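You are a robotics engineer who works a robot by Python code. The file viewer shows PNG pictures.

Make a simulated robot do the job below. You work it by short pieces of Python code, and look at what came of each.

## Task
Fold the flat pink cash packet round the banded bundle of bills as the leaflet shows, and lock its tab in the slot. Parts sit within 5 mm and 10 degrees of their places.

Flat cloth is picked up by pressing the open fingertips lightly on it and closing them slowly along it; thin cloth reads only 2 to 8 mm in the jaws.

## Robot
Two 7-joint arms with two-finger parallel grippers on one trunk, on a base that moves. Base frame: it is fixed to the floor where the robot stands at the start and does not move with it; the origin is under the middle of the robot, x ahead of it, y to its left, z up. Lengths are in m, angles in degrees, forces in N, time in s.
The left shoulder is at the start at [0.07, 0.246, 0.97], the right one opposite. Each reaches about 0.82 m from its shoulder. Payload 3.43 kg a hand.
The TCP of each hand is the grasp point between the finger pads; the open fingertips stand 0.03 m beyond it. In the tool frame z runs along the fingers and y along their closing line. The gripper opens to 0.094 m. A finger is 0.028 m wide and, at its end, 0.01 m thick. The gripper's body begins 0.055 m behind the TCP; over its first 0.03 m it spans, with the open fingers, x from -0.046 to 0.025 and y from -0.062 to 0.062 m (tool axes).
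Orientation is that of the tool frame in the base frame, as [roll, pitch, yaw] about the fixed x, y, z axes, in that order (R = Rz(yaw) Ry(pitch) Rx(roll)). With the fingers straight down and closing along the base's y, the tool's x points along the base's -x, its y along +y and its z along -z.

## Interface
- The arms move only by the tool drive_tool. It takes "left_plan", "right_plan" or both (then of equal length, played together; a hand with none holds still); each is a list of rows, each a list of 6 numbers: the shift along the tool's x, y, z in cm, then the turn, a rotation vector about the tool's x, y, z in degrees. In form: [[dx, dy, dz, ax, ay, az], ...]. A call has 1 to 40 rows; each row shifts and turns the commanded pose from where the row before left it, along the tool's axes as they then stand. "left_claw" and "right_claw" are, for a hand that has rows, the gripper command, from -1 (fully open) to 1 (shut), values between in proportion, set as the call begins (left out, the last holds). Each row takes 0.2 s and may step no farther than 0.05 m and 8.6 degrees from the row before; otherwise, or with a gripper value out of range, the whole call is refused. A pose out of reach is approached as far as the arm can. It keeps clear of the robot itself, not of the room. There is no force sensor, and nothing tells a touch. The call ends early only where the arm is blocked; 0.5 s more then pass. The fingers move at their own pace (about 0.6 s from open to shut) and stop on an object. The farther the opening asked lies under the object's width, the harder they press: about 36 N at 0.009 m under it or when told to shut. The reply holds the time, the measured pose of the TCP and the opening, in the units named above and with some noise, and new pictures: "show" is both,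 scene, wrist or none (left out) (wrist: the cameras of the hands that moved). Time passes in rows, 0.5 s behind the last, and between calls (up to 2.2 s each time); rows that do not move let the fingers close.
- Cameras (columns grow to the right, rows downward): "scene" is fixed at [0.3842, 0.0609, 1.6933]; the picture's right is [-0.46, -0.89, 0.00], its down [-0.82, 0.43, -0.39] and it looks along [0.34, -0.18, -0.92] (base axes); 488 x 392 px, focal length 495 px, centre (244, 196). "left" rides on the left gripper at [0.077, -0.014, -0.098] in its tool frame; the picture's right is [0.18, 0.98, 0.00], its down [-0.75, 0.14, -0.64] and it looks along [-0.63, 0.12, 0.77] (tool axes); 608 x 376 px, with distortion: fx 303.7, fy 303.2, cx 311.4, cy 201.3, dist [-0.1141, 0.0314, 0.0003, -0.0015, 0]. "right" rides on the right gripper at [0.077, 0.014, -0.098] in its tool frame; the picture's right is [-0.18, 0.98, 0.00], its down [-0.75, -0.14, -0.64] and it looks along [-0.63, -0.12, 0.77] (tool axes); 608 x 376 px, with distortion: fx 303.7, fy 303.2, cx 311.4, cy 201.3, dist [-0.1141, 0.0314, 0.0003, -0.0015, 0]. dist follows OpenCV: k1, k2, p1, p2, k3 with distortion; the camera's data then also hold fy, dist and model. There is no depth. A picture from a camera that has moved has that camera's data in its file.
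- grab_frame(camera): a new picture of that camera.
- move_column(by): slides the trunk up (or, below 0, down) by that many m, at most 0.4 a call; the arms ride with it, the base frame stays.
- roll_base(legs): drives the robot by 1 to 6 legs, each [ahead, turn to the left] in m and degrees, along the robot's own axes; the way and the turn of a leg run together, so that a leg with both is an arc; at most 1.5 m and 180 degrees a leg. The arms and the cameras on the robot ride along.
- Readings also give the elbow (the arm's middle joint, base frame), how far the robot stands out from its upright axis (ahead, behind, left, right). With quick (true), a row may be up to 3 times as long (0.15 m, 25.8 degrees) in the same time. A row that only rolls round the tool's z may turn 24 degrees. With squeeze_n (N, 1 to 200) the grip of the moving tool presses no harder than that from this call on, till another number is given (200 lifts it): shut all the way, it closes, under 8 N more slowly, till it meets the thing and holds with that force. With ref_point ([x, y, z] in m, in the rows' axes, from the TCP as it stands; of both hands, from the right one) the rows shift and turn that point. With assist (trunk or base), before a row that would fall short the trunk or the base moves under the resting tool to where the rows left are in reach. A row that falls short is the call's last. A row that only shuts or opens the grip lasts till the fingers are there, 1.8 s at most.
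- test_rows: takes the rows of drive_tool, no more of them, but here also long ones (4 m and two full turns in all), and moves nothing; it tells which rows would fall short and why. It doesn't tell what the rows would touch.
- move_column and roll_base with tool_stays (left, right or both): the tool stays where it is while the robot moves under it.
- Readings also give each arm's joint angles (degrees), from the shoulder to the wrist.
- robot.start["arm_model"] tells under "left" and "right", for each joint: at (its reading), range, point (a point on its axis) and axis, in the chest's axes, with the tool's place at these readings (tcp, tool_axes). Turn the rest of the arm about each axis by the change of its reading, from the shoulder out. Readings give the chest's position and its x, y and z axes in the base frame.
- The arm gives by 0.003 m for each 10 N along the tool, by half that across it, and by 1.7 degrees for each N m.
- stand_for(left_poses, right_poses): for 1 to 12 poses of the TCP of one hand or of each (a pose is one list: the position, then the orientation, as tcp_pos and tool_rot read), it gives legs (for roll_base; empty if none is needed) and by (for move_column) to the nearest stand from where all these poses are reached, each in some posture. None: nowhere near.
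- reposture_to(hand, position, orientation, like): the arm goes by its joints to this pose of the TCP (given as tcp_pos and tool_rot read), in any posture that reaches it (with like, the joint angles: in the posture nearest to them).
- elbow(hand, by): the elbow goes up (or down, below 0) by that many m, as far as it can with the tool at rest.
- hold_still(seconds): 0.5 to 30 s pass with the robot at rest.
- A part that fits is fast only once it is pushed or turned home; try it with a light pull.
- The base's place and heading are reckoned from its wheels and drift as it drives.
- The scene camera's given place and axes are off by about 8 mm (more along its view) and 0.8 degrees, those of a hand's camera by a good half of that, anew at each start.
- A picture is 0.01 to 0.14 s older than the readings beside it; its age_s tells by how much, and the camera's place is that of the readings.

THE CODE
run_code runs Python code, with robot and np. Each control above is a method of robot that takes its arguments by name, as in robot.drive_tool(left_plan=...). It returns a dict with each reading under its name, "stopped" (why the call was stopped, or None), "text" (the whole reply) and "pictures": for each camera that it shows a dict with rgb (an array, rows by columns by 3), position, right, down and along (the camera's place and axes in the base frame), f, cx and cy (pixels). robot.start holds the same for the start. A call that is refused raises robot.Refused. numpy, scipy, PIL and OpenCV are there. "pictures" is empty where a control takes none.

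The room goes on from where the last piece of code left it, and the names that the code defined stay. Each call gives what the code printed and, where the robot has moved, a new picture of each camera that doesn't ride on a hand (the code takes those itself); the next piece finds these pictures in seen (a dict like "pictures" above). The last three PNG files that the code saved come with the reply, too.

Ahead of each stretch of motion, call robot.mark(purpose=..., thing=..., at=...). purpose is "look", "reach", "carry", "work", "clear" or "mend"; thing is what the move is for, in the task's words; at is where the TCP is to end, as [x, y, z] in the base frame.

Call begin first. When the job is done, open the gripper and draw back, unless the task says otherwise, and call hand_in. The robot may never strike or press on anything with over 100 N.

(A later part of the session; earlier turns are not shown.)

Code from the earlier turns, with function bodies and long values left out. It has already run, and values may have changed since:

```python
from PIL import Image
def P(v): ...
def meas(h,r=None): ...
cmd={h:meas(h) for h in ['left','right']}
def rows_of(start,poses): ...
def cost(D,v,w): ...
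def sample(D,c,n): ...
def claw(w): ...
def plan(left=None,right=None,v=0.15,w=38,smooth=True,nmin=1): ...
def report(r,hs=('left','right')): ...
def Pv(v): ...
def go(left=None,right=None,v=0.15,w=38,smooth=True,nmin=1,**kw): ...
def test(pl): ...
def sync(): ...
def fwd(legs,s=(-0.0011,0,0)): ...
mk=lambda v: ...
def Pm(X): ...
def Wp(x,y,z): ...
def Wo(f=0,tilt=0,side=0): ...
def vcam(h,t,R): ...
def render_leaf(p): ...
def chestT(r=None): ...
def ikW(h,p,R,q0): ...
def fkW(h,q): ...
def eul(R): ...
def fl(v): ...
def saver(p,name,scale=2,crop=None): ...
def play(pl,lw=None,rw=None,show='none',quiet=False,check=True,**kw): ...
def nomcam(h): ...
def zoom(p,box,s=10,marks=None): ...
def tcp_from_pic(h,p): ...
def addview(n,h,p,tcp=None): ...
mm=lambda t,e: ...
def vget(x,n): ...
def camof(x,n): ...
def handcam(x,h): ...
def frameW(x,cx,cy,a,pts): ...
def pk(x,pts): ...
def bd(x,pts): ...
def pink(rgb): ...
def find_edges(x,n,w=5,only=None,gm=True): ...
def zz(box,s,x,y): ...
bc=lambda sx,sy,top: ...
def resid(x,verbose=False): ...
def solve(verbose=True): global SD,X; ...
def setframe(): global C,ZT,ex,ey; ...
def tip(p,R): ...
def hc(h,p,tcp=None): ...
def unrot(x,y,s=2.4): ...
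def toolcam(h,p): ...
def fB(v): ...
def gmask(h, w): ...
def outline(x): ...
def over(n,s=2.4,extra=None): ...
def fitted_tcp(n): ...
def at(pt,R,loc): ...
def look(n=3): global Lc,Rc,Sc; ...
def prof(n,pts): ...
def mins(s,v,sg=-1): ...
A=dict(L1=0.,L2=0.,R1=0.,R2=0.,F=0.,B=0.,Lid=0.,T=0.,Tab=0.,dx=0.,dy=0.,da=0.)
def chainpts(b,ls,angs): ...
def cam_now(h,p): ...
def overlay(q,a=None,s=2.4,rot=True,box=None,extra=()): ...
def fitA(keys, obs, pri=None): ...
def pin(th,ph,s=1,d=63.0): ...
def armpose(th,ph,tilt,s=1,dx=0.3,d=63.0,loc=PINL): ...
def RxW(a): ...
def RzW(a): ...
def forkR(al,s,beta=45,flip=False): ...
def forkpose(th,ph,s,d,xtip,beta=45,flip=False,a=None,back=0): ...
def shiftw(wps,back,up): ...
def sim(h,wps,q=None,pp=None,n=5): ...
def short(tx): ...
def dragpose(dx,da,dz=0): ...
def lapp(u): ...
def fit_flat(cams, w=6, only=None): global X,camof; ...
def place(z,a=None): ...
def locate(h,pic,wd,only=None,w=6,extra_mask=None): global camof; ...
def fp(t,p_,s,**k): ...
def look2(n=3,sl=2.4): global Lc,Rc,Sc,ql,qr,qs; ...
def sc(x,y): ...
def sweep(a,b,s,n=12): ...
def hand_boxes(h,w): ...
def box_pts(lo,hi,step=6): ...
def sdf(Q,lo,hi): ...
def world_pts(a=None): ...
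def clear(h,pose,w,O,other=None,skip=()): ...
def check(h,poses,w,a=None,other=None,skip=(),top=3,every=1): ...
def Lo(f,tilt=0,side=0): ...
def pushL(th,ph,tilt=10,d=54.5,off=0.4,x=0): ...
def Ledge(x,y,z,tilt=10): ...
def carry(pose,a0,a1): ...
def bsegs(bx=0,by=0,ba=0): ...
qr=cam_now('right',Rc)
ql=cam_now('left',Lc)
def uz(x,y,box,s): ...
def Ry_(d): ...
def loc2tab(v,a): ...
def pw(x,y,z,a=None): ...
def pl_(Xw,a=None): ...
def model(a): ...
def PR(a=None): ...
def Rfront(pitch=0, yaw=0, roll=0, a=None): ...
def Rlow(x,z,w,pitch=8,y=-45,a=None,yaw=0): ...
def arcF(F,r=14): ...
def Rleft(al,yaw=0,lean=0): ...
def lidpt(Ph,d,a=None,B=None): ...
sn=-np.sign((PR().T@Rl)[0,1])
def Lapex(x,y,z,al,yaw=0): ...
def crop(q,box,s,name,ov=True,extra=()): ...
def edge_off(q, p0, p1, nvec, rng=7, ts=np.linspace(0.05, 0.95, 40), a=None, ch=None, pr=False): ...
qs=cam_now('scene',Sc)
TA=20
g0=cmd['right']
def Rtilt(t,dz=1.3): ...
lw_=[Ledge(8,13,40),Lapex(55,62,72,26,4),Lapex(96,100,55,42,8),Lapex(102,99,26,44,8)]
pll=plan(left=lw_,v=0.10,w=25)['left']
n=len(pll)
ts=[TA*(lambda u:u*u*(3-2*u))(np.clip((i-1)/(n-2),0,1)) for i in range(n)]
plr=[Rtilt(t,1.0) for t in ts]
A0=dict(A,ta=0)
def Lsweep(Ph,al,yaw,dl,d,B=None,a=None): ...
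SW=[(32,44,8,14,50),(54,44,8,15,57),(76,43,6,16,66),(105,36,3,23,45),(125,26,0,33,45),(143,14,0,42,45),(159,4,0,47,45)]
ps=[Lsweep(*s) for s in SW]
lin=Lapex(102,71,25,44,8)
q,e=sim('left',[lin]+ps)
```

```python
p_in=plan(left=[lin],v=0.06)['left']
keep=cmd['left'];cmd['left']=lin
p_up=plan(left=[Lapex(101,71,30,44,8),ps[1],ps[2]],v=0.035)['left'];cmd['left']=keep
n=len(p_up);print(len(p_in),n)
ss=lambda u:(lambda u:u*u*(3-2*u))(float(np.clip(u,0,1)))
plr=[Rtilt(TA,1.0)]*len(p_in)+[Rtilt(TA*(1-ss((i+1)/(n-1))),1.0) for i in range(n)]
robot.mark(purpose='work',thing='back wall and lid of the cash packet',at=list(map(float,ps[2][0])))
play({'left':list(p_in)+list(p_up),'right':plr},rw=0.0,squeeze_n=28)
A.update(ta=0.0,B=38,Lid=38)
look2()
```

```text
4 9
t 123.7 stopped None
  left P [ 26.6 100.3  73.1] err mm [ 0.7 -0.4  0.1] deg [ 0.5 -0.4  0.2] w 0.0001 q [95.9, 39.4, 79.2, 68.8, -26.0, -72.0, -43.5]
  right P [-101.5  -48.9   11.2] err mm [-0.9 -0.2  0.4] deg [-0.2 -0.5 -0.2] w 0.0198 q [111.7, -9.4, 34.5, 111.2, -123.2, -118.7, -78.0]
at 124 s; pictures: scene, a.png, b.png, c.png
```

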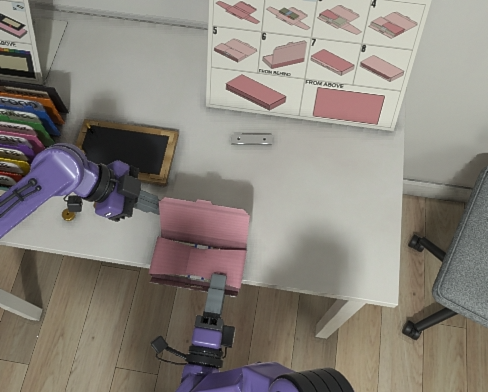

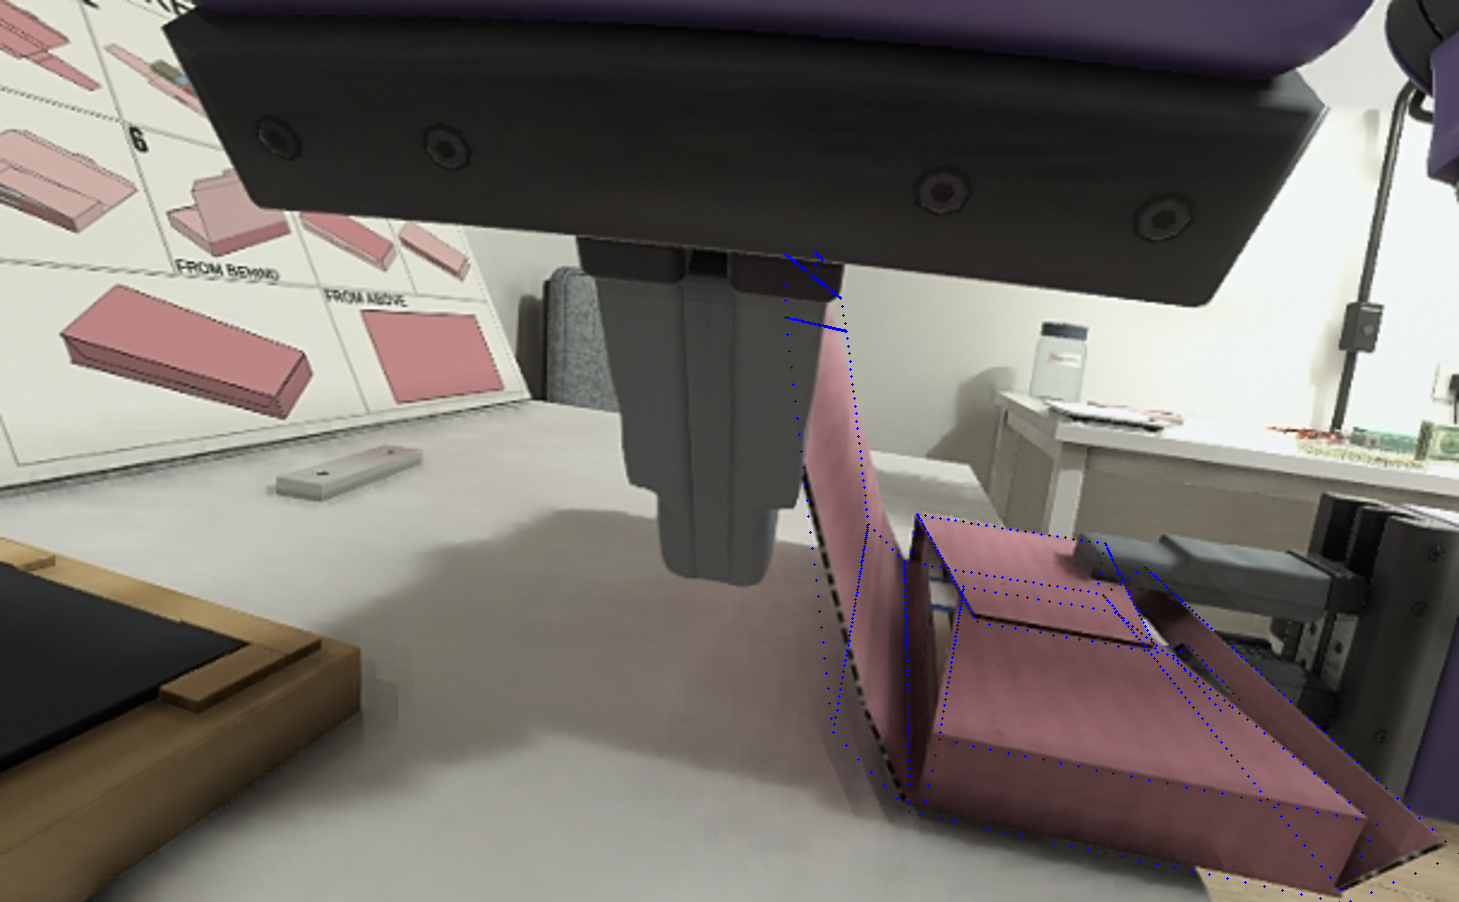

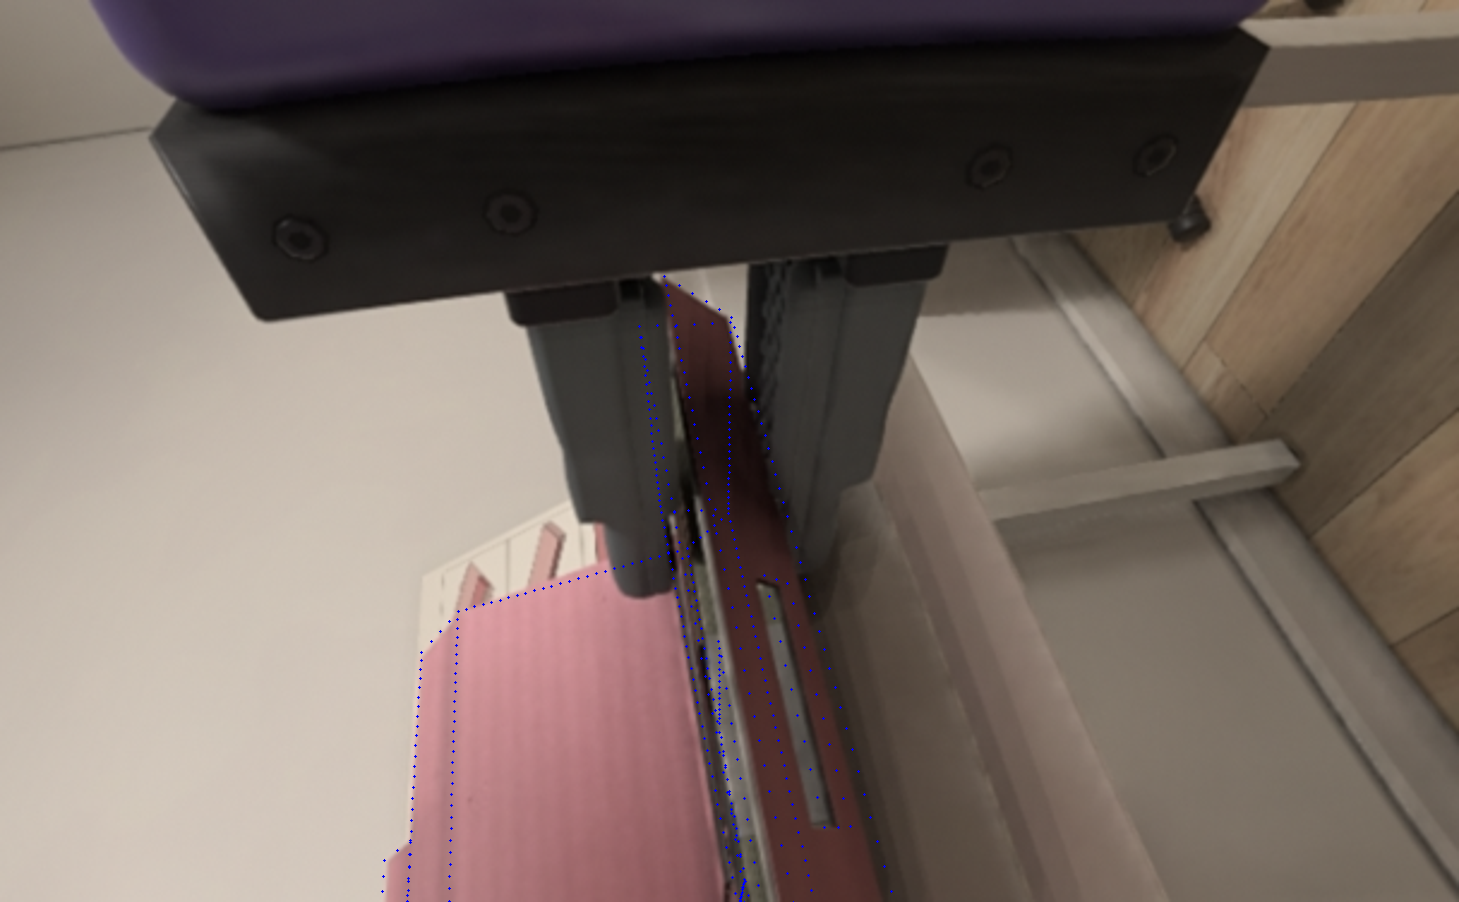

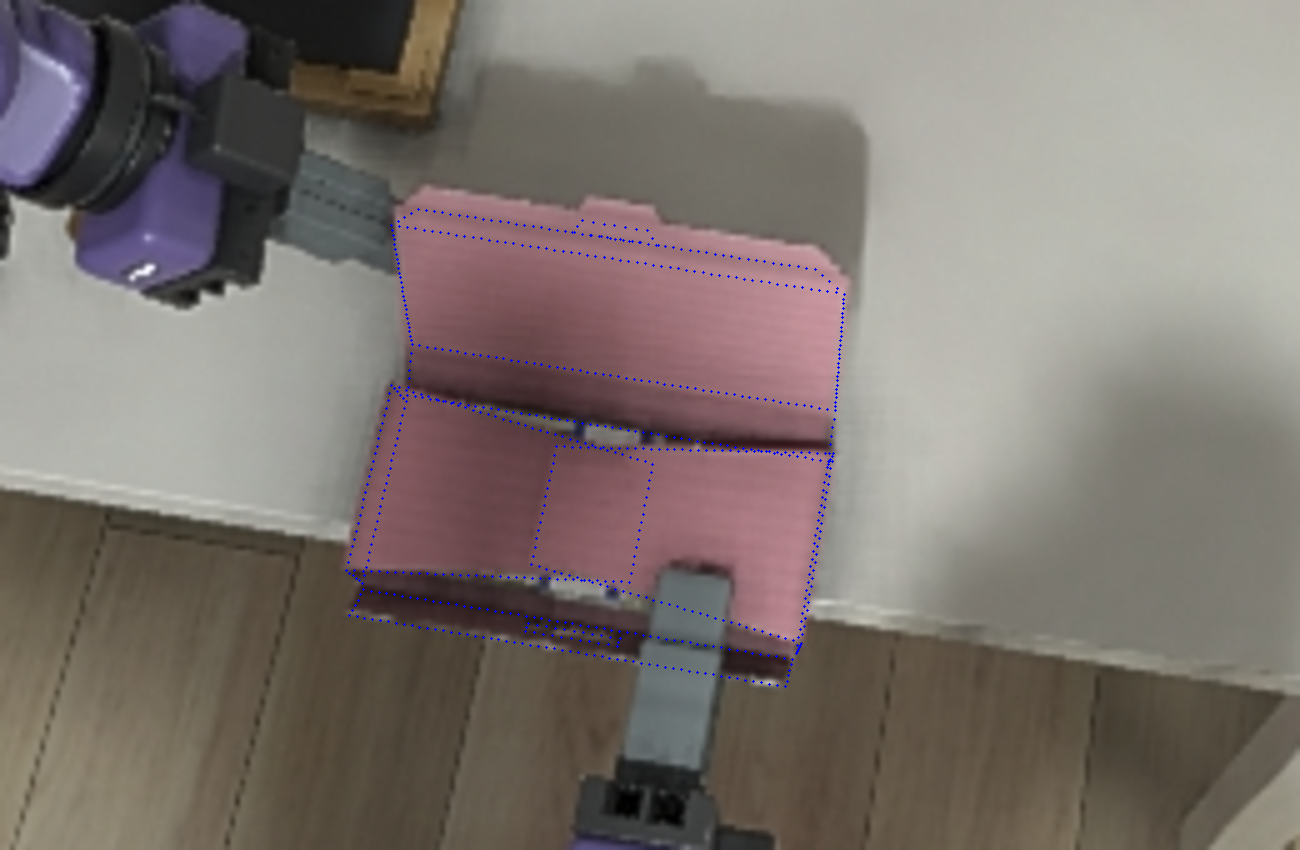

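```python
obs=[(ql,('B0l','B1l'),unrot(880,735)),(ql,('B0l','B1l'),unrot(900,788)),(ql,('B1l','B2l'),unrot(806,478)),(ql,('B1l','B2l'),unrot(826,565)),(ql,('B1l','B2l'),unrot(845,645)),
(qs,'B3l',sc(425,186)),(qs,'B3r',sc(822,247)),(qs,'T1l',sc(590,198)),(qs,'T1r',sc(655,208)),(qs,'B2r',sc(851,279)),(qr,'B2r',unrot(458,616)),(ql,'F3l',unrot(1443,845)),(ql,'F0l',unrot(1340,890)),(qs,'F3r',sc(788,683))]
fitA(['B','Lid','dx','dy','da','F'],obs,dict(dx=1,dy=1,da=0.4))
crop(ql,(0,0,330,270),4,'a.png')
```

```text
{'B': (59.7, 1.6), 'Lid': (8.0, 2.1), 'dx': (-52.0, 0.3), 'dy': (-4.3, 0.4), 'da': (1.6, 0.2), 'F': (46.7, 1.7)} [-1.4 -0.6 -0.8  0.5  1.3  0.3  0.8  0.2  0.4  0.3  0.1  0.2  0.   0.1 -0.2 -0.3  0.  -0.7  0.6  0.2 -1.4  0.7  0.2]
at 124 s; pictures: a.png
```

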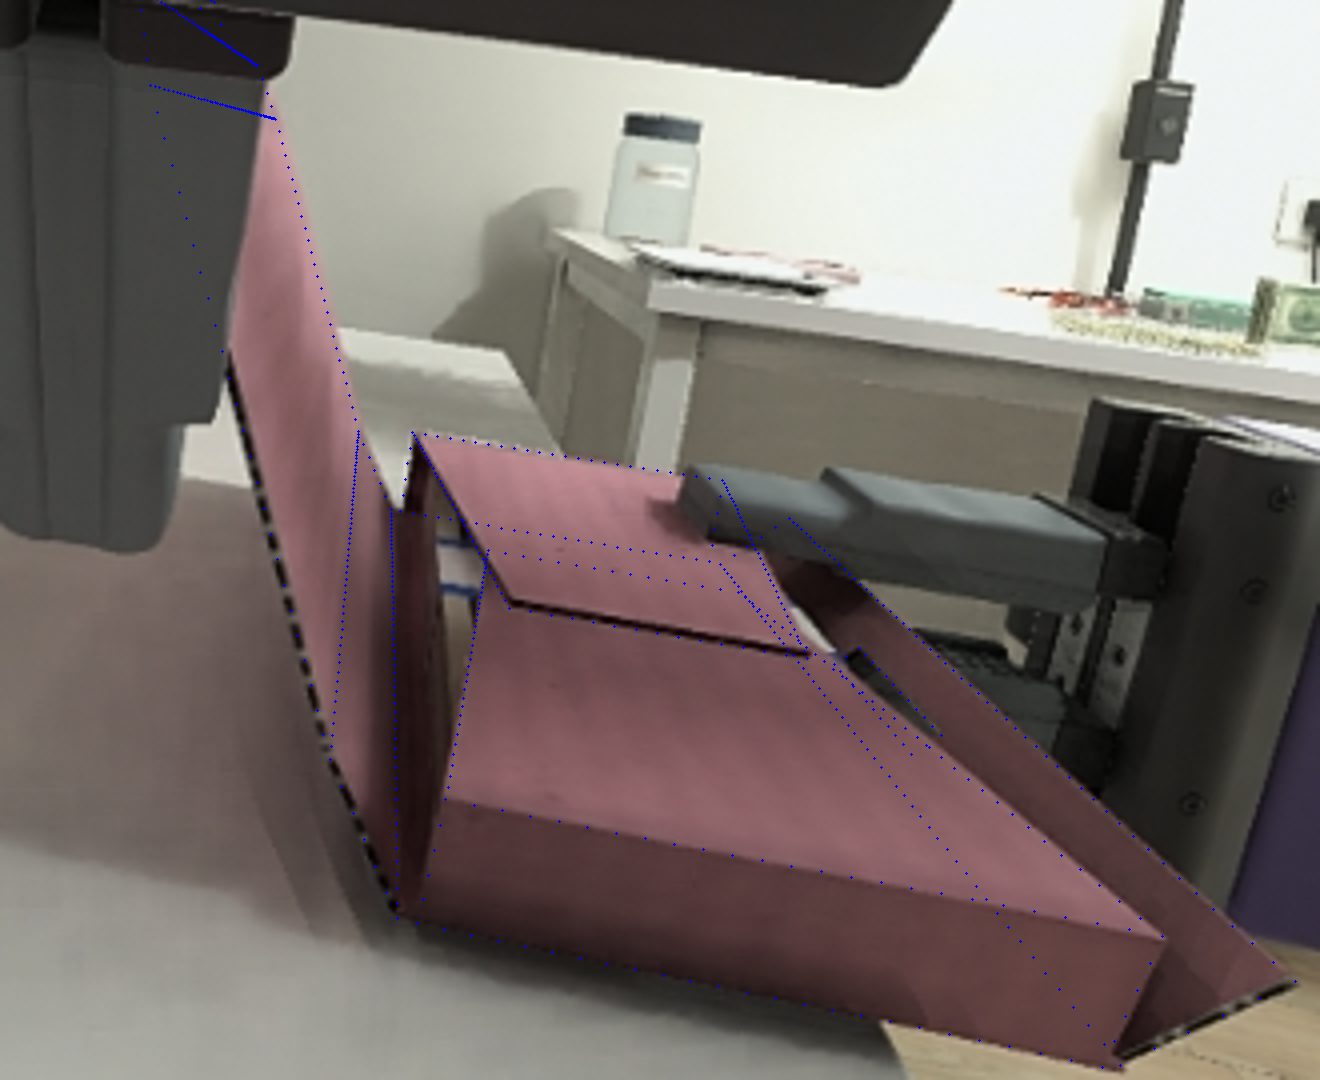

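```python
A.update(dx=-52.2,dy=-3.6,da=1.55);A0=dict(A,ta=0)
SW=[(86,41,5,16,66,78),(106,35,2,24,43,96),(126,25,0,34,43,96),(144,13,0,43,43,96),(158,4,0,47,43,96)]
ps=[Lsweep(*s[:5],B=s[5]) for s in SW]
for s,p in zip(SW,ps):
    print(s,pl_(p[0]+p[1]@np.array([-14,sn*9.7,30])/1000,A0).round(1),end=' ');check('left',[p],0.0,dict(A0,B=s[5],Lid=s[0]-s[5]),top=3,other=('right',cmd['right'],0.02))
check('right',[cmd['right']],0.036,dict(A0,B=96,Lid=62),top=5)
robot.mark(purpose='work',thing='lid of the cash packet',at=list(map(float,ps[-1][0])))
go(left=ps,v=0.05,w=20)
A.update(B=96,Lid=62)
look2()
```

```text
(86, 41, 5, 16, 66, 78) [50.9 69.5 69.1] 0 [60. 81. 60.] [('lid', 'tip-', 0.5), ('tuck', 'fin-', 9.6), ('back', 'tip-', 29.8)]
(106, 35, 2, 24, 43, 96) [27.1 61.4 79.6] 0 [36. 73. 72.] [('lid', 'tip-', 0.8), ('tuck', 'fin-', 5.6), ('back', 'tip+', 41.4)]
(126, 25, 0, 34, 43, 96) [12.8 51.4 68.9] 0 [22. 64. 63.] [('lid', 'tip-', 0.8), ('tuck', 'fin-', 17.5), ('back', 'tip+', 35.5)]
(144, 13, 0, 43, 43, 96) [ 3.2 42.4 54. ] 0 [13. 56. 51.] [('lid', 'tip-', 0.6), ('tuck', 'fin-', 26.2), ('flapL', 'tip+', 29.5)]
(158, 4, 0, 47, 43, 96) [-2.  38.4 40.5] 0 [ 8. 52. 40.] [('lid', 'tip-', 0.6), ('flapL', 'tip+', 20.6), ('bundle', 'tip+', 23.8)]
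0 [-20. -44.  11.] [('table', 'tip-', 3.5), ('lid', 'tip+', 6.3), ('front', 'tip-', 7.7), ('bundle', 'tip-', 8.0), ('flapR', 'tip+', 8.9)]
t 127.4 stopped None
  left P [-45.6  49.6  70. ] err mm [ 0.4 -1.4  0.6] deg [ 0.3 -0.1 -0.1] w 0.0001 q [112.6, 23.4, 64.0, 79.3, -37.3, -90.1, -11.9]
at 127 s; pictures: scene, a.png, b.png, c.png
```

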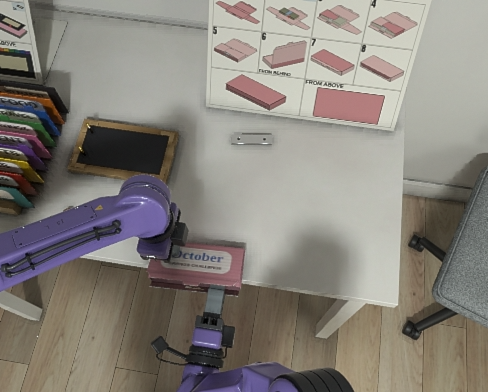

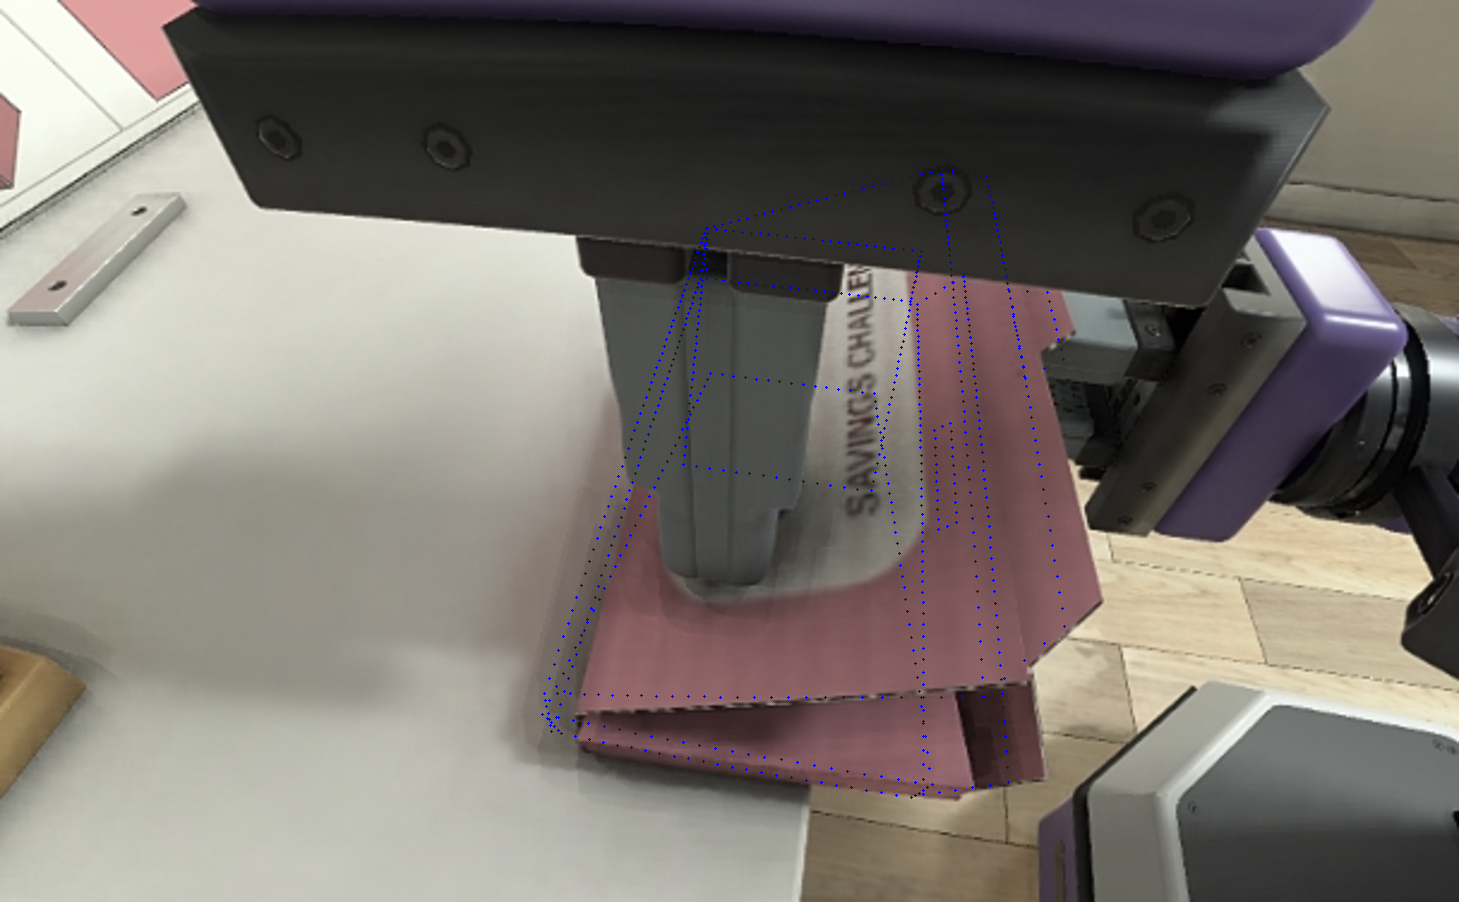

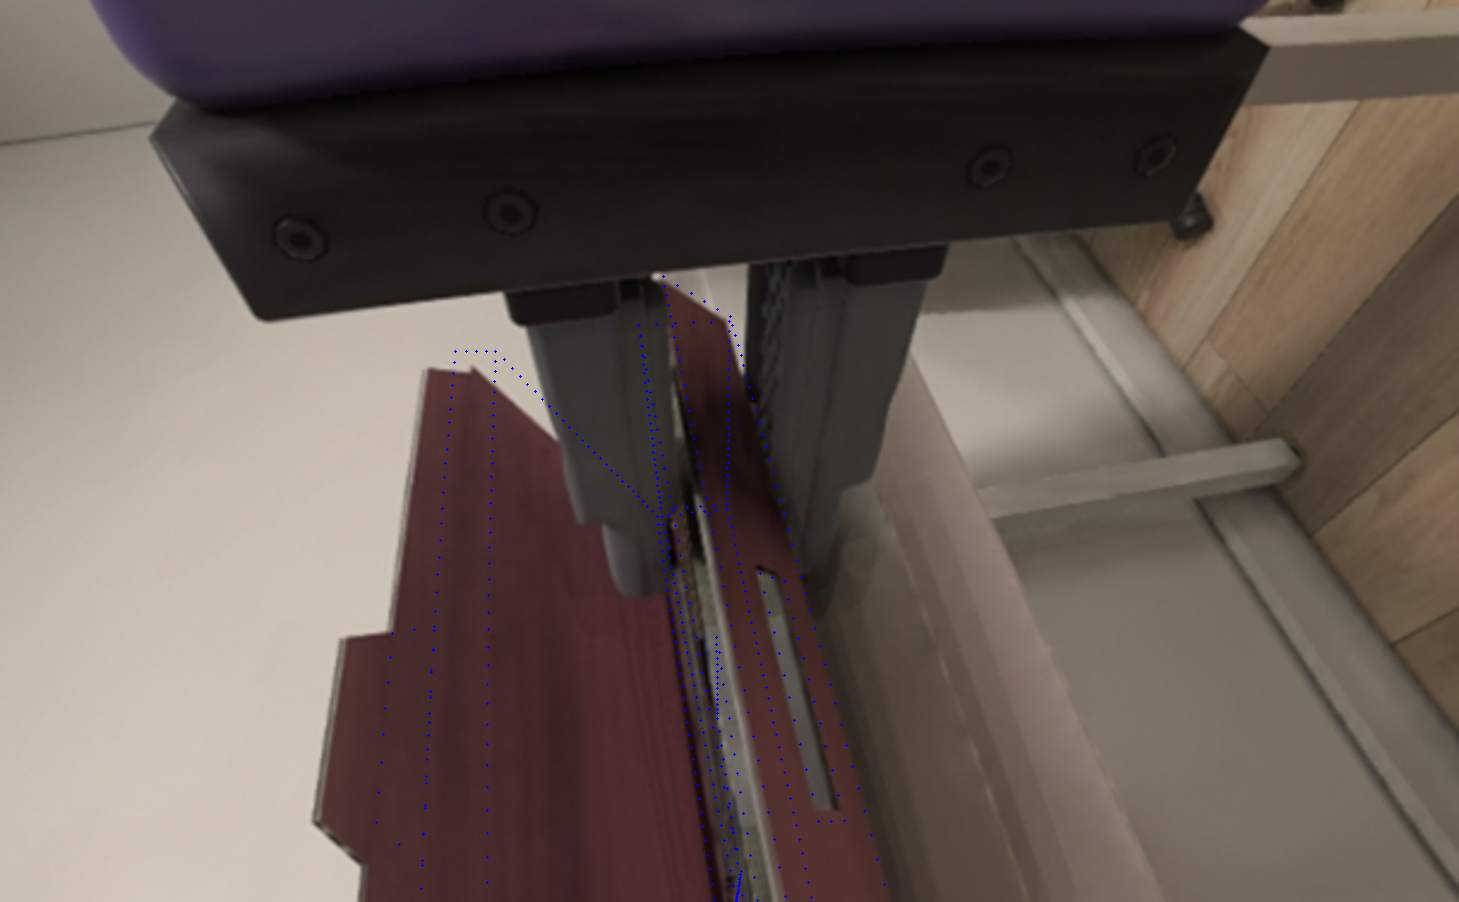

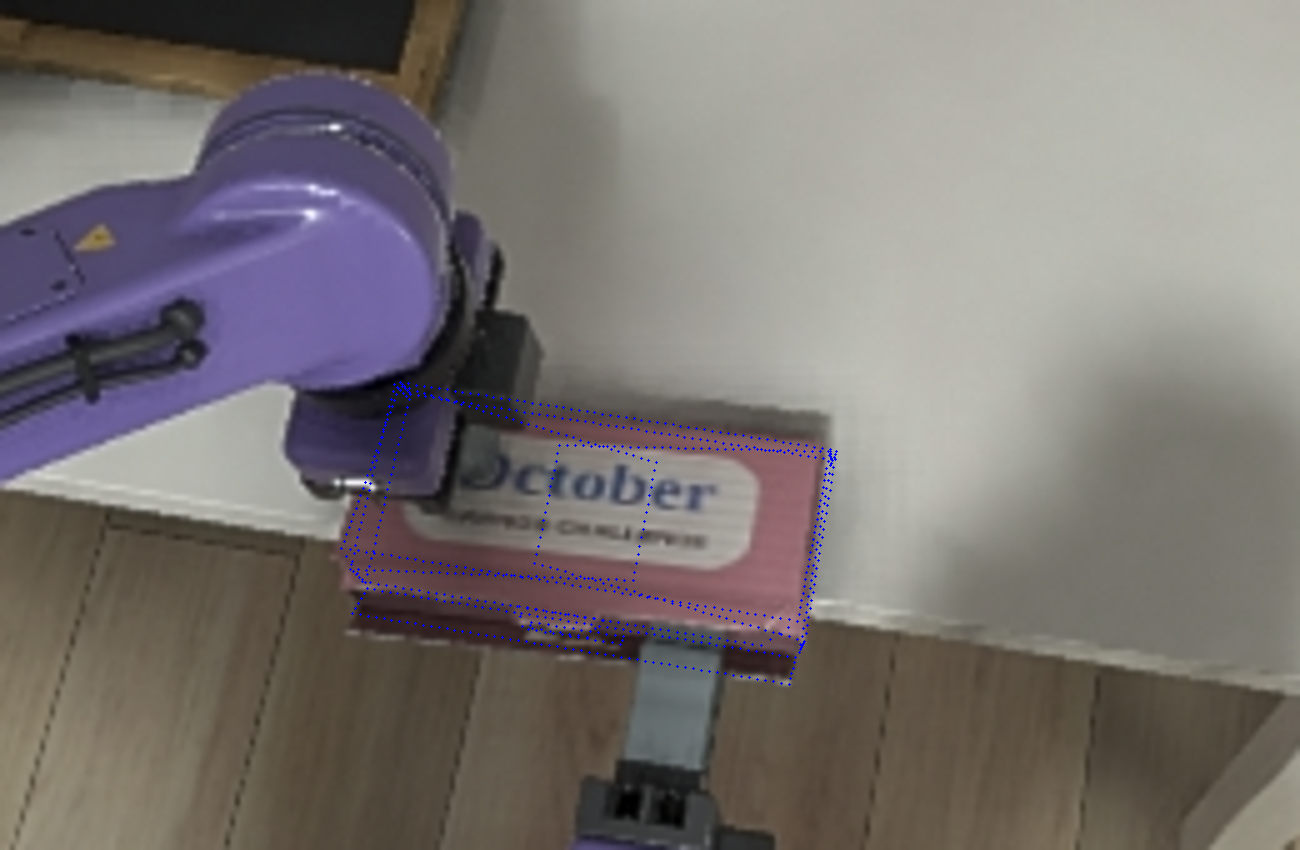

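```python
obs=[(ql,'B1l',unrot(579,715)),(ql,'B2l',unrot(1030,683)),(ql,'B3l',unrot(1102,601)),(ql,'T0l',unrot(1041,350)),(ql,'T1l',unrot(1076,332)),(ql,'F3l',unrot(1045,780)),(ql,'L1f',unrot(973,788)),
(qr,'B2r',unrot(472,369)),(qr,'B3r',unrot(426,369)),(qr,'T0r',unrot(390,632)),(qr,'T1r',unrot(342,638)),(qr,'T1l',unrot(316,822)),(qr,'T0l',unrot(360,862)),(qr,'F0r',unrot(724,320)),
(qr,'F1r',unrot(777,570)),(qr,'F2r',unrot(756,567)),(qr,'F1l',unrot(840,808)),(qr,'F2l',unrot(815,811)),
(qs,'F3l',sc(346,632)),(qs,'F3r',sc(790,678)),(qs,'B1r',sc(825,447))]
fitA(['B','Lid','dx','dy','da','F','L1','T'],obs)
Image.fromarray(overlay(ql)).save('a.png');Image.fromarray(overlay(qr)).save('b.png');Image.fromarray(overlay(qs,s=10,rot=False,box=(135,225,260,305))).save('c.png')
for h in ('left','right'):
    p,R=cmd[h];print(h,pl_(p+R[:,2]*0.03).round(1))
for y in (-85,0,52,85):
    xs=np.linspace(-30,10,401);Q=np.array([P(pw(x,y,0)) for x in xs])*1000;print(y,xs[np.argmin(abs(Q[:,0]+68.3+0.0255*Q[:,1]))])
```

```text
{'B': (95.4, 0.9), 'Lid': (57.5, 1.0), 'dx': (-55.6, 0.3), 'dy': (-2.1, 0.1), 'da': (4.5, 0.1), 'F': (52.6, 1.5), 'L1': (81.6, 1.4), 'T': (2.1, 1.7)} [ 1.  -1.1  1.1  0.8 -1.4 -0.1  1.  -0.3 -0.3  1.4  0.9  0.3 -0.8  0.   0.2  0.2 -0.   0.5  0.2  0.4 -0.1  1.1  1.   1.2 -1.5 -1.4 -2.6  0.3 -2.1 -0.9  0.2
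  0.6 -2.1 -1.   0.3  0.3  1.1 -0.5  0.6 -0.1 -0.7 -0.4]
left [13.7 50.2 39.5]
right [-18.5 -44.5  10.8]
-85 -17.1
0 -12.599999999999998
52 -9.799999999999997
85 -8.099999999999998
at 127 s; pictures: a.png, b.png, c.png
```

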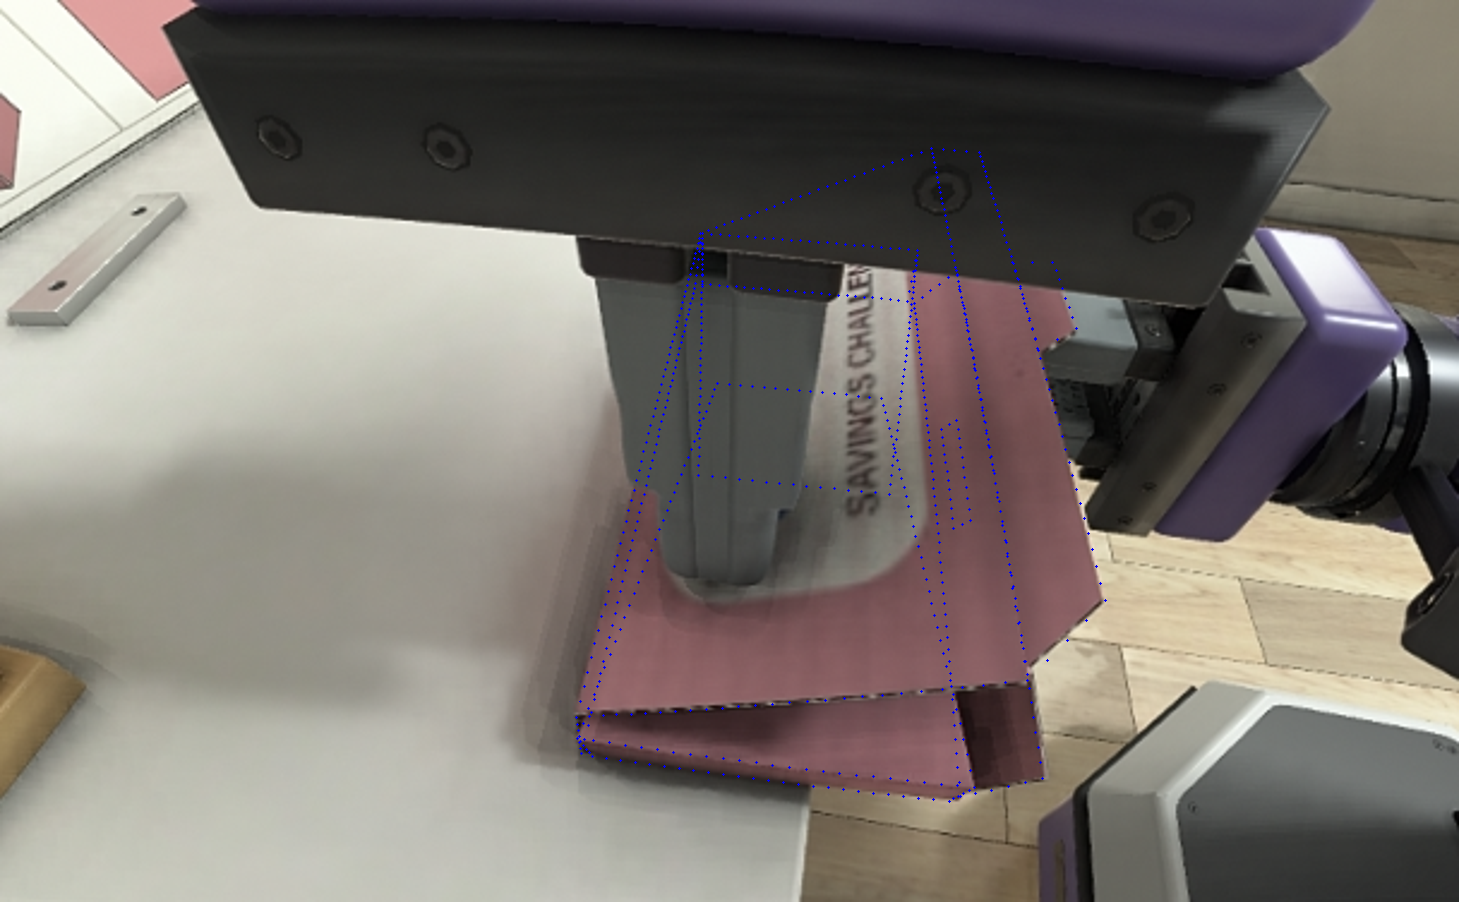

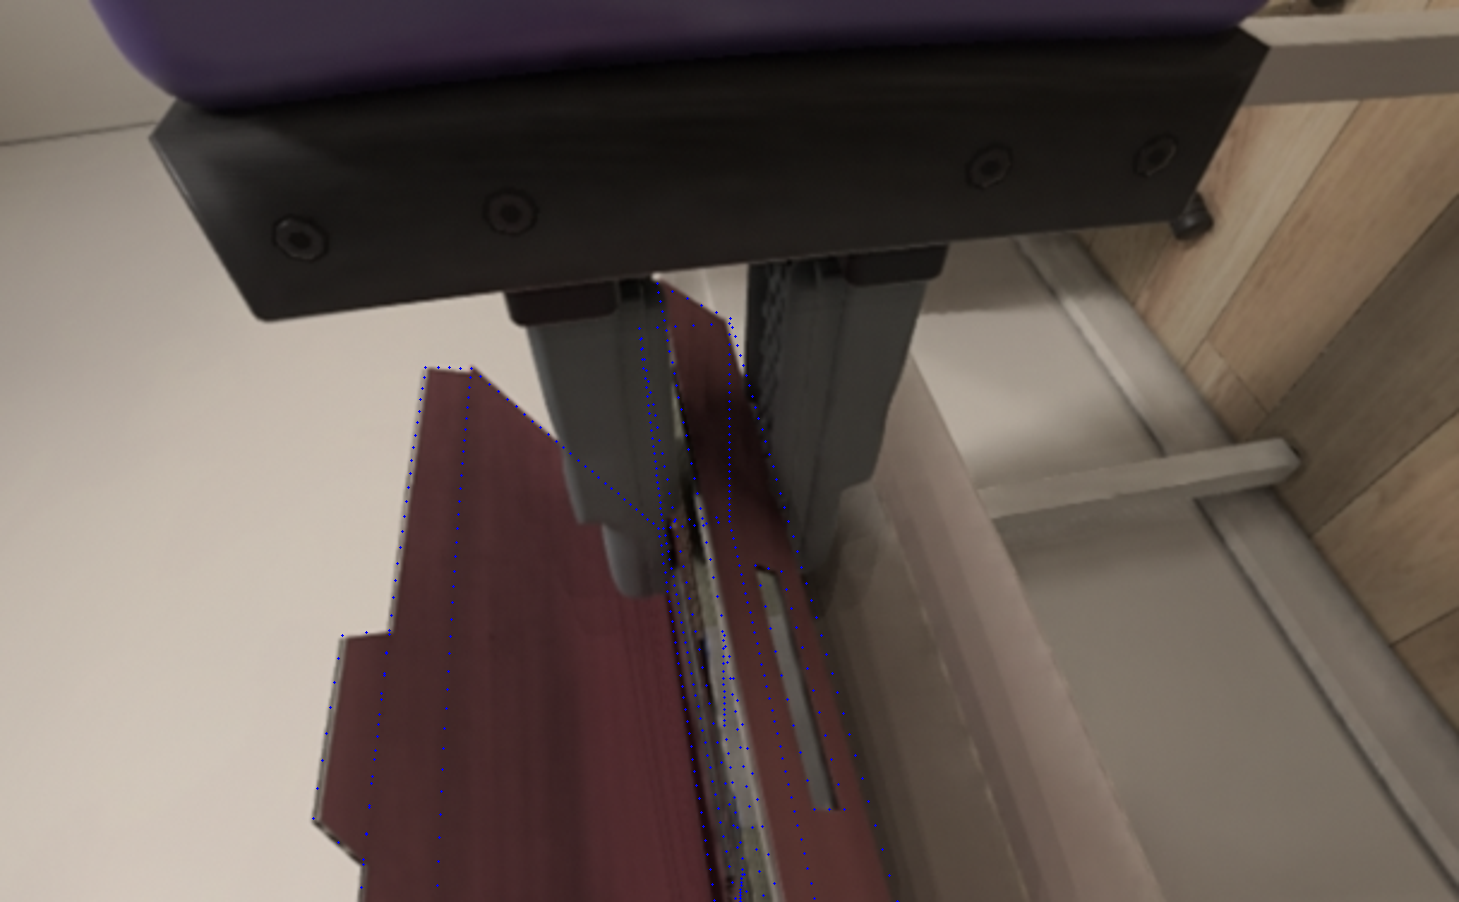

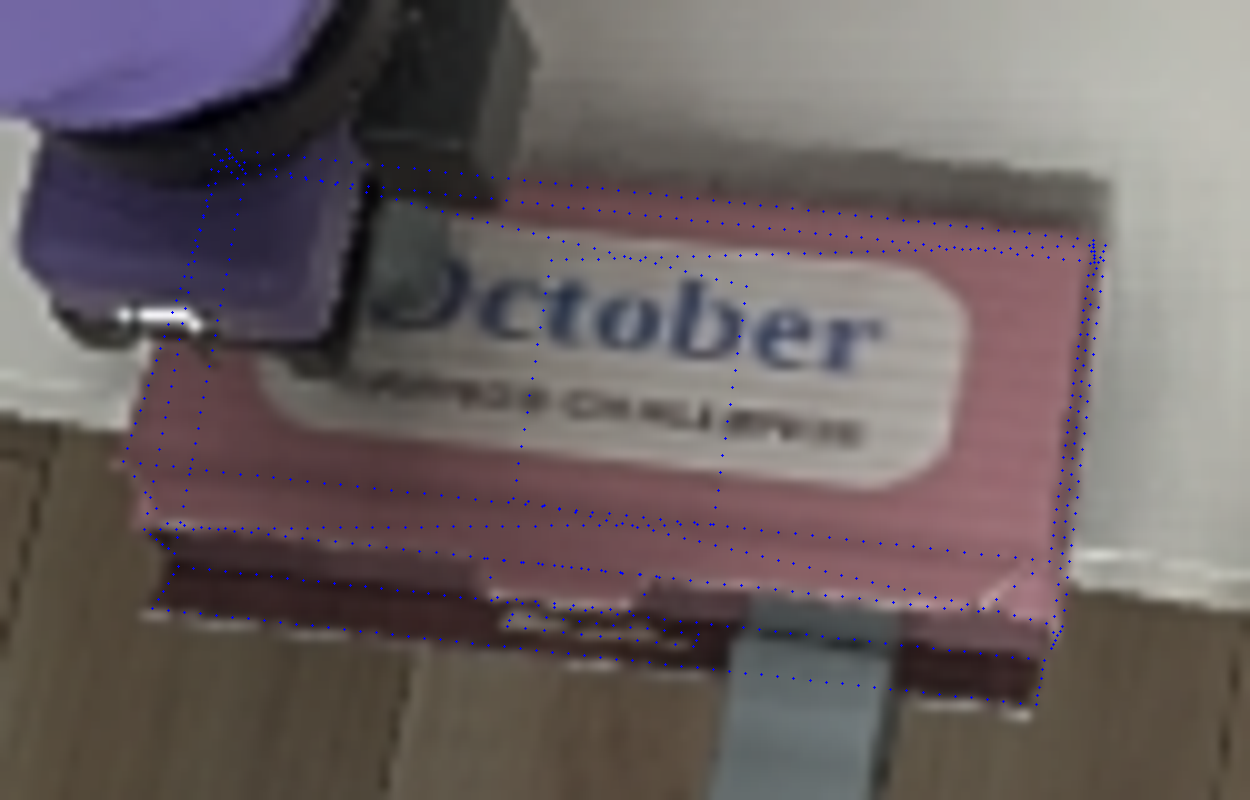

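```python
A.update(T=0.0,F=49);A0=dict(A,ta=0)
def Lpress(Ph,al=0,d=37.6,y=50.2,dz=0,a=None,yaw=None):
    a=a or A;x,z=lidpt(Ph,d,B=a['B']);R=RzW(1.55 if yaw is None else yaw)@Wo(-90,al,0)
    return at(pw(x,y+14*np.cos(np.radians(al)),z+0.45+dz,a),R,(14,sn*9.7,30))
print(pl_(Lpress(153,4)[0]),pl_(cmd['left'][0]))
def Rmid(x,y,z,pitch=0,yaw=0,a=None): return at(pw(x,y,z,a),Rfront(pitch,yaw,a=a),(0,0,30))
p,R=cmd['right']
l1=Lpress(160,2)
robot.mark(purpose='clear',thing='cash packet',at=list(map(float,p-R[:,2]*0.04)))
rows=[(p,R),(p,R)]+[(p-R[:,2]*t/1000,R) for t in (5,15,28,39)]
pll=plan(left=[l1],nmin=2)['left'];pll=list(pll)+[pll[-1]]*(len(rows)-len(pll))
check('right',rows,0.034,dict(A,Lid=160-A['B']),top=3)
play({'left':pll,'right':rows},rw=0.034)
A.update(Lid=160-A['B'])
look2()
```

```text
[13.5315 51.8076 70.5274] [13.8345 52.2699 69.4636]
0 [-19. -45.  11.] [('table', 'tip-', 3.5), ('lid', 'tip+', 4.7), ('front', 'tip-', 6.7)]
1 [-19. -45.  11.] [('table', 'tip-', 3.5), ('lid', 'tip+', 4.7), ('front', 'tip-', 6.7)]
2 [-24. -44.  11.] [('lid', 'tip+', 6.4), ('front', 'tip-', 6.7), ('bundle', 'tip-', 7.0)]
3 [-34. -44.  11.] [('front', 'tip-', 6.7), ('bundle', 'tip-', 7.0), ('flapR', 'tip+', 7.9)]
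4 [-46. -43.  11.] [('front', 'tip-', 8.9), ('tuck', 'tip+', 14.2), ('lid', 'tip+', 14.4)]
5 [-57. -42.  11.] [('front', 'tip+', 13.2), ('tuck', 'tip+', 17.9), ('tab', 'tip+', 21.8)]
t 129.1 stopped None
  left P [-48.1  48.8  67.1] err mm [-0.1 -0.6  1.2] deg [-0.1 -0.4 -0. ] w 0.0001 q [113.0, 22.2, 63.2, 79.4, -37.5, -90.7, -10.8]
  right P [-139.8  -51.4    9.5] err mm [-0.2 -1.6 -1.3] deg [-0.3 -0.5  0.4] w 0.0346 q [110.6, -8.4, 36.5, 117.4, -117.5, -129.4, -72.5]
at 129 s; pictures: scene, a.png, b.png, c.png
```

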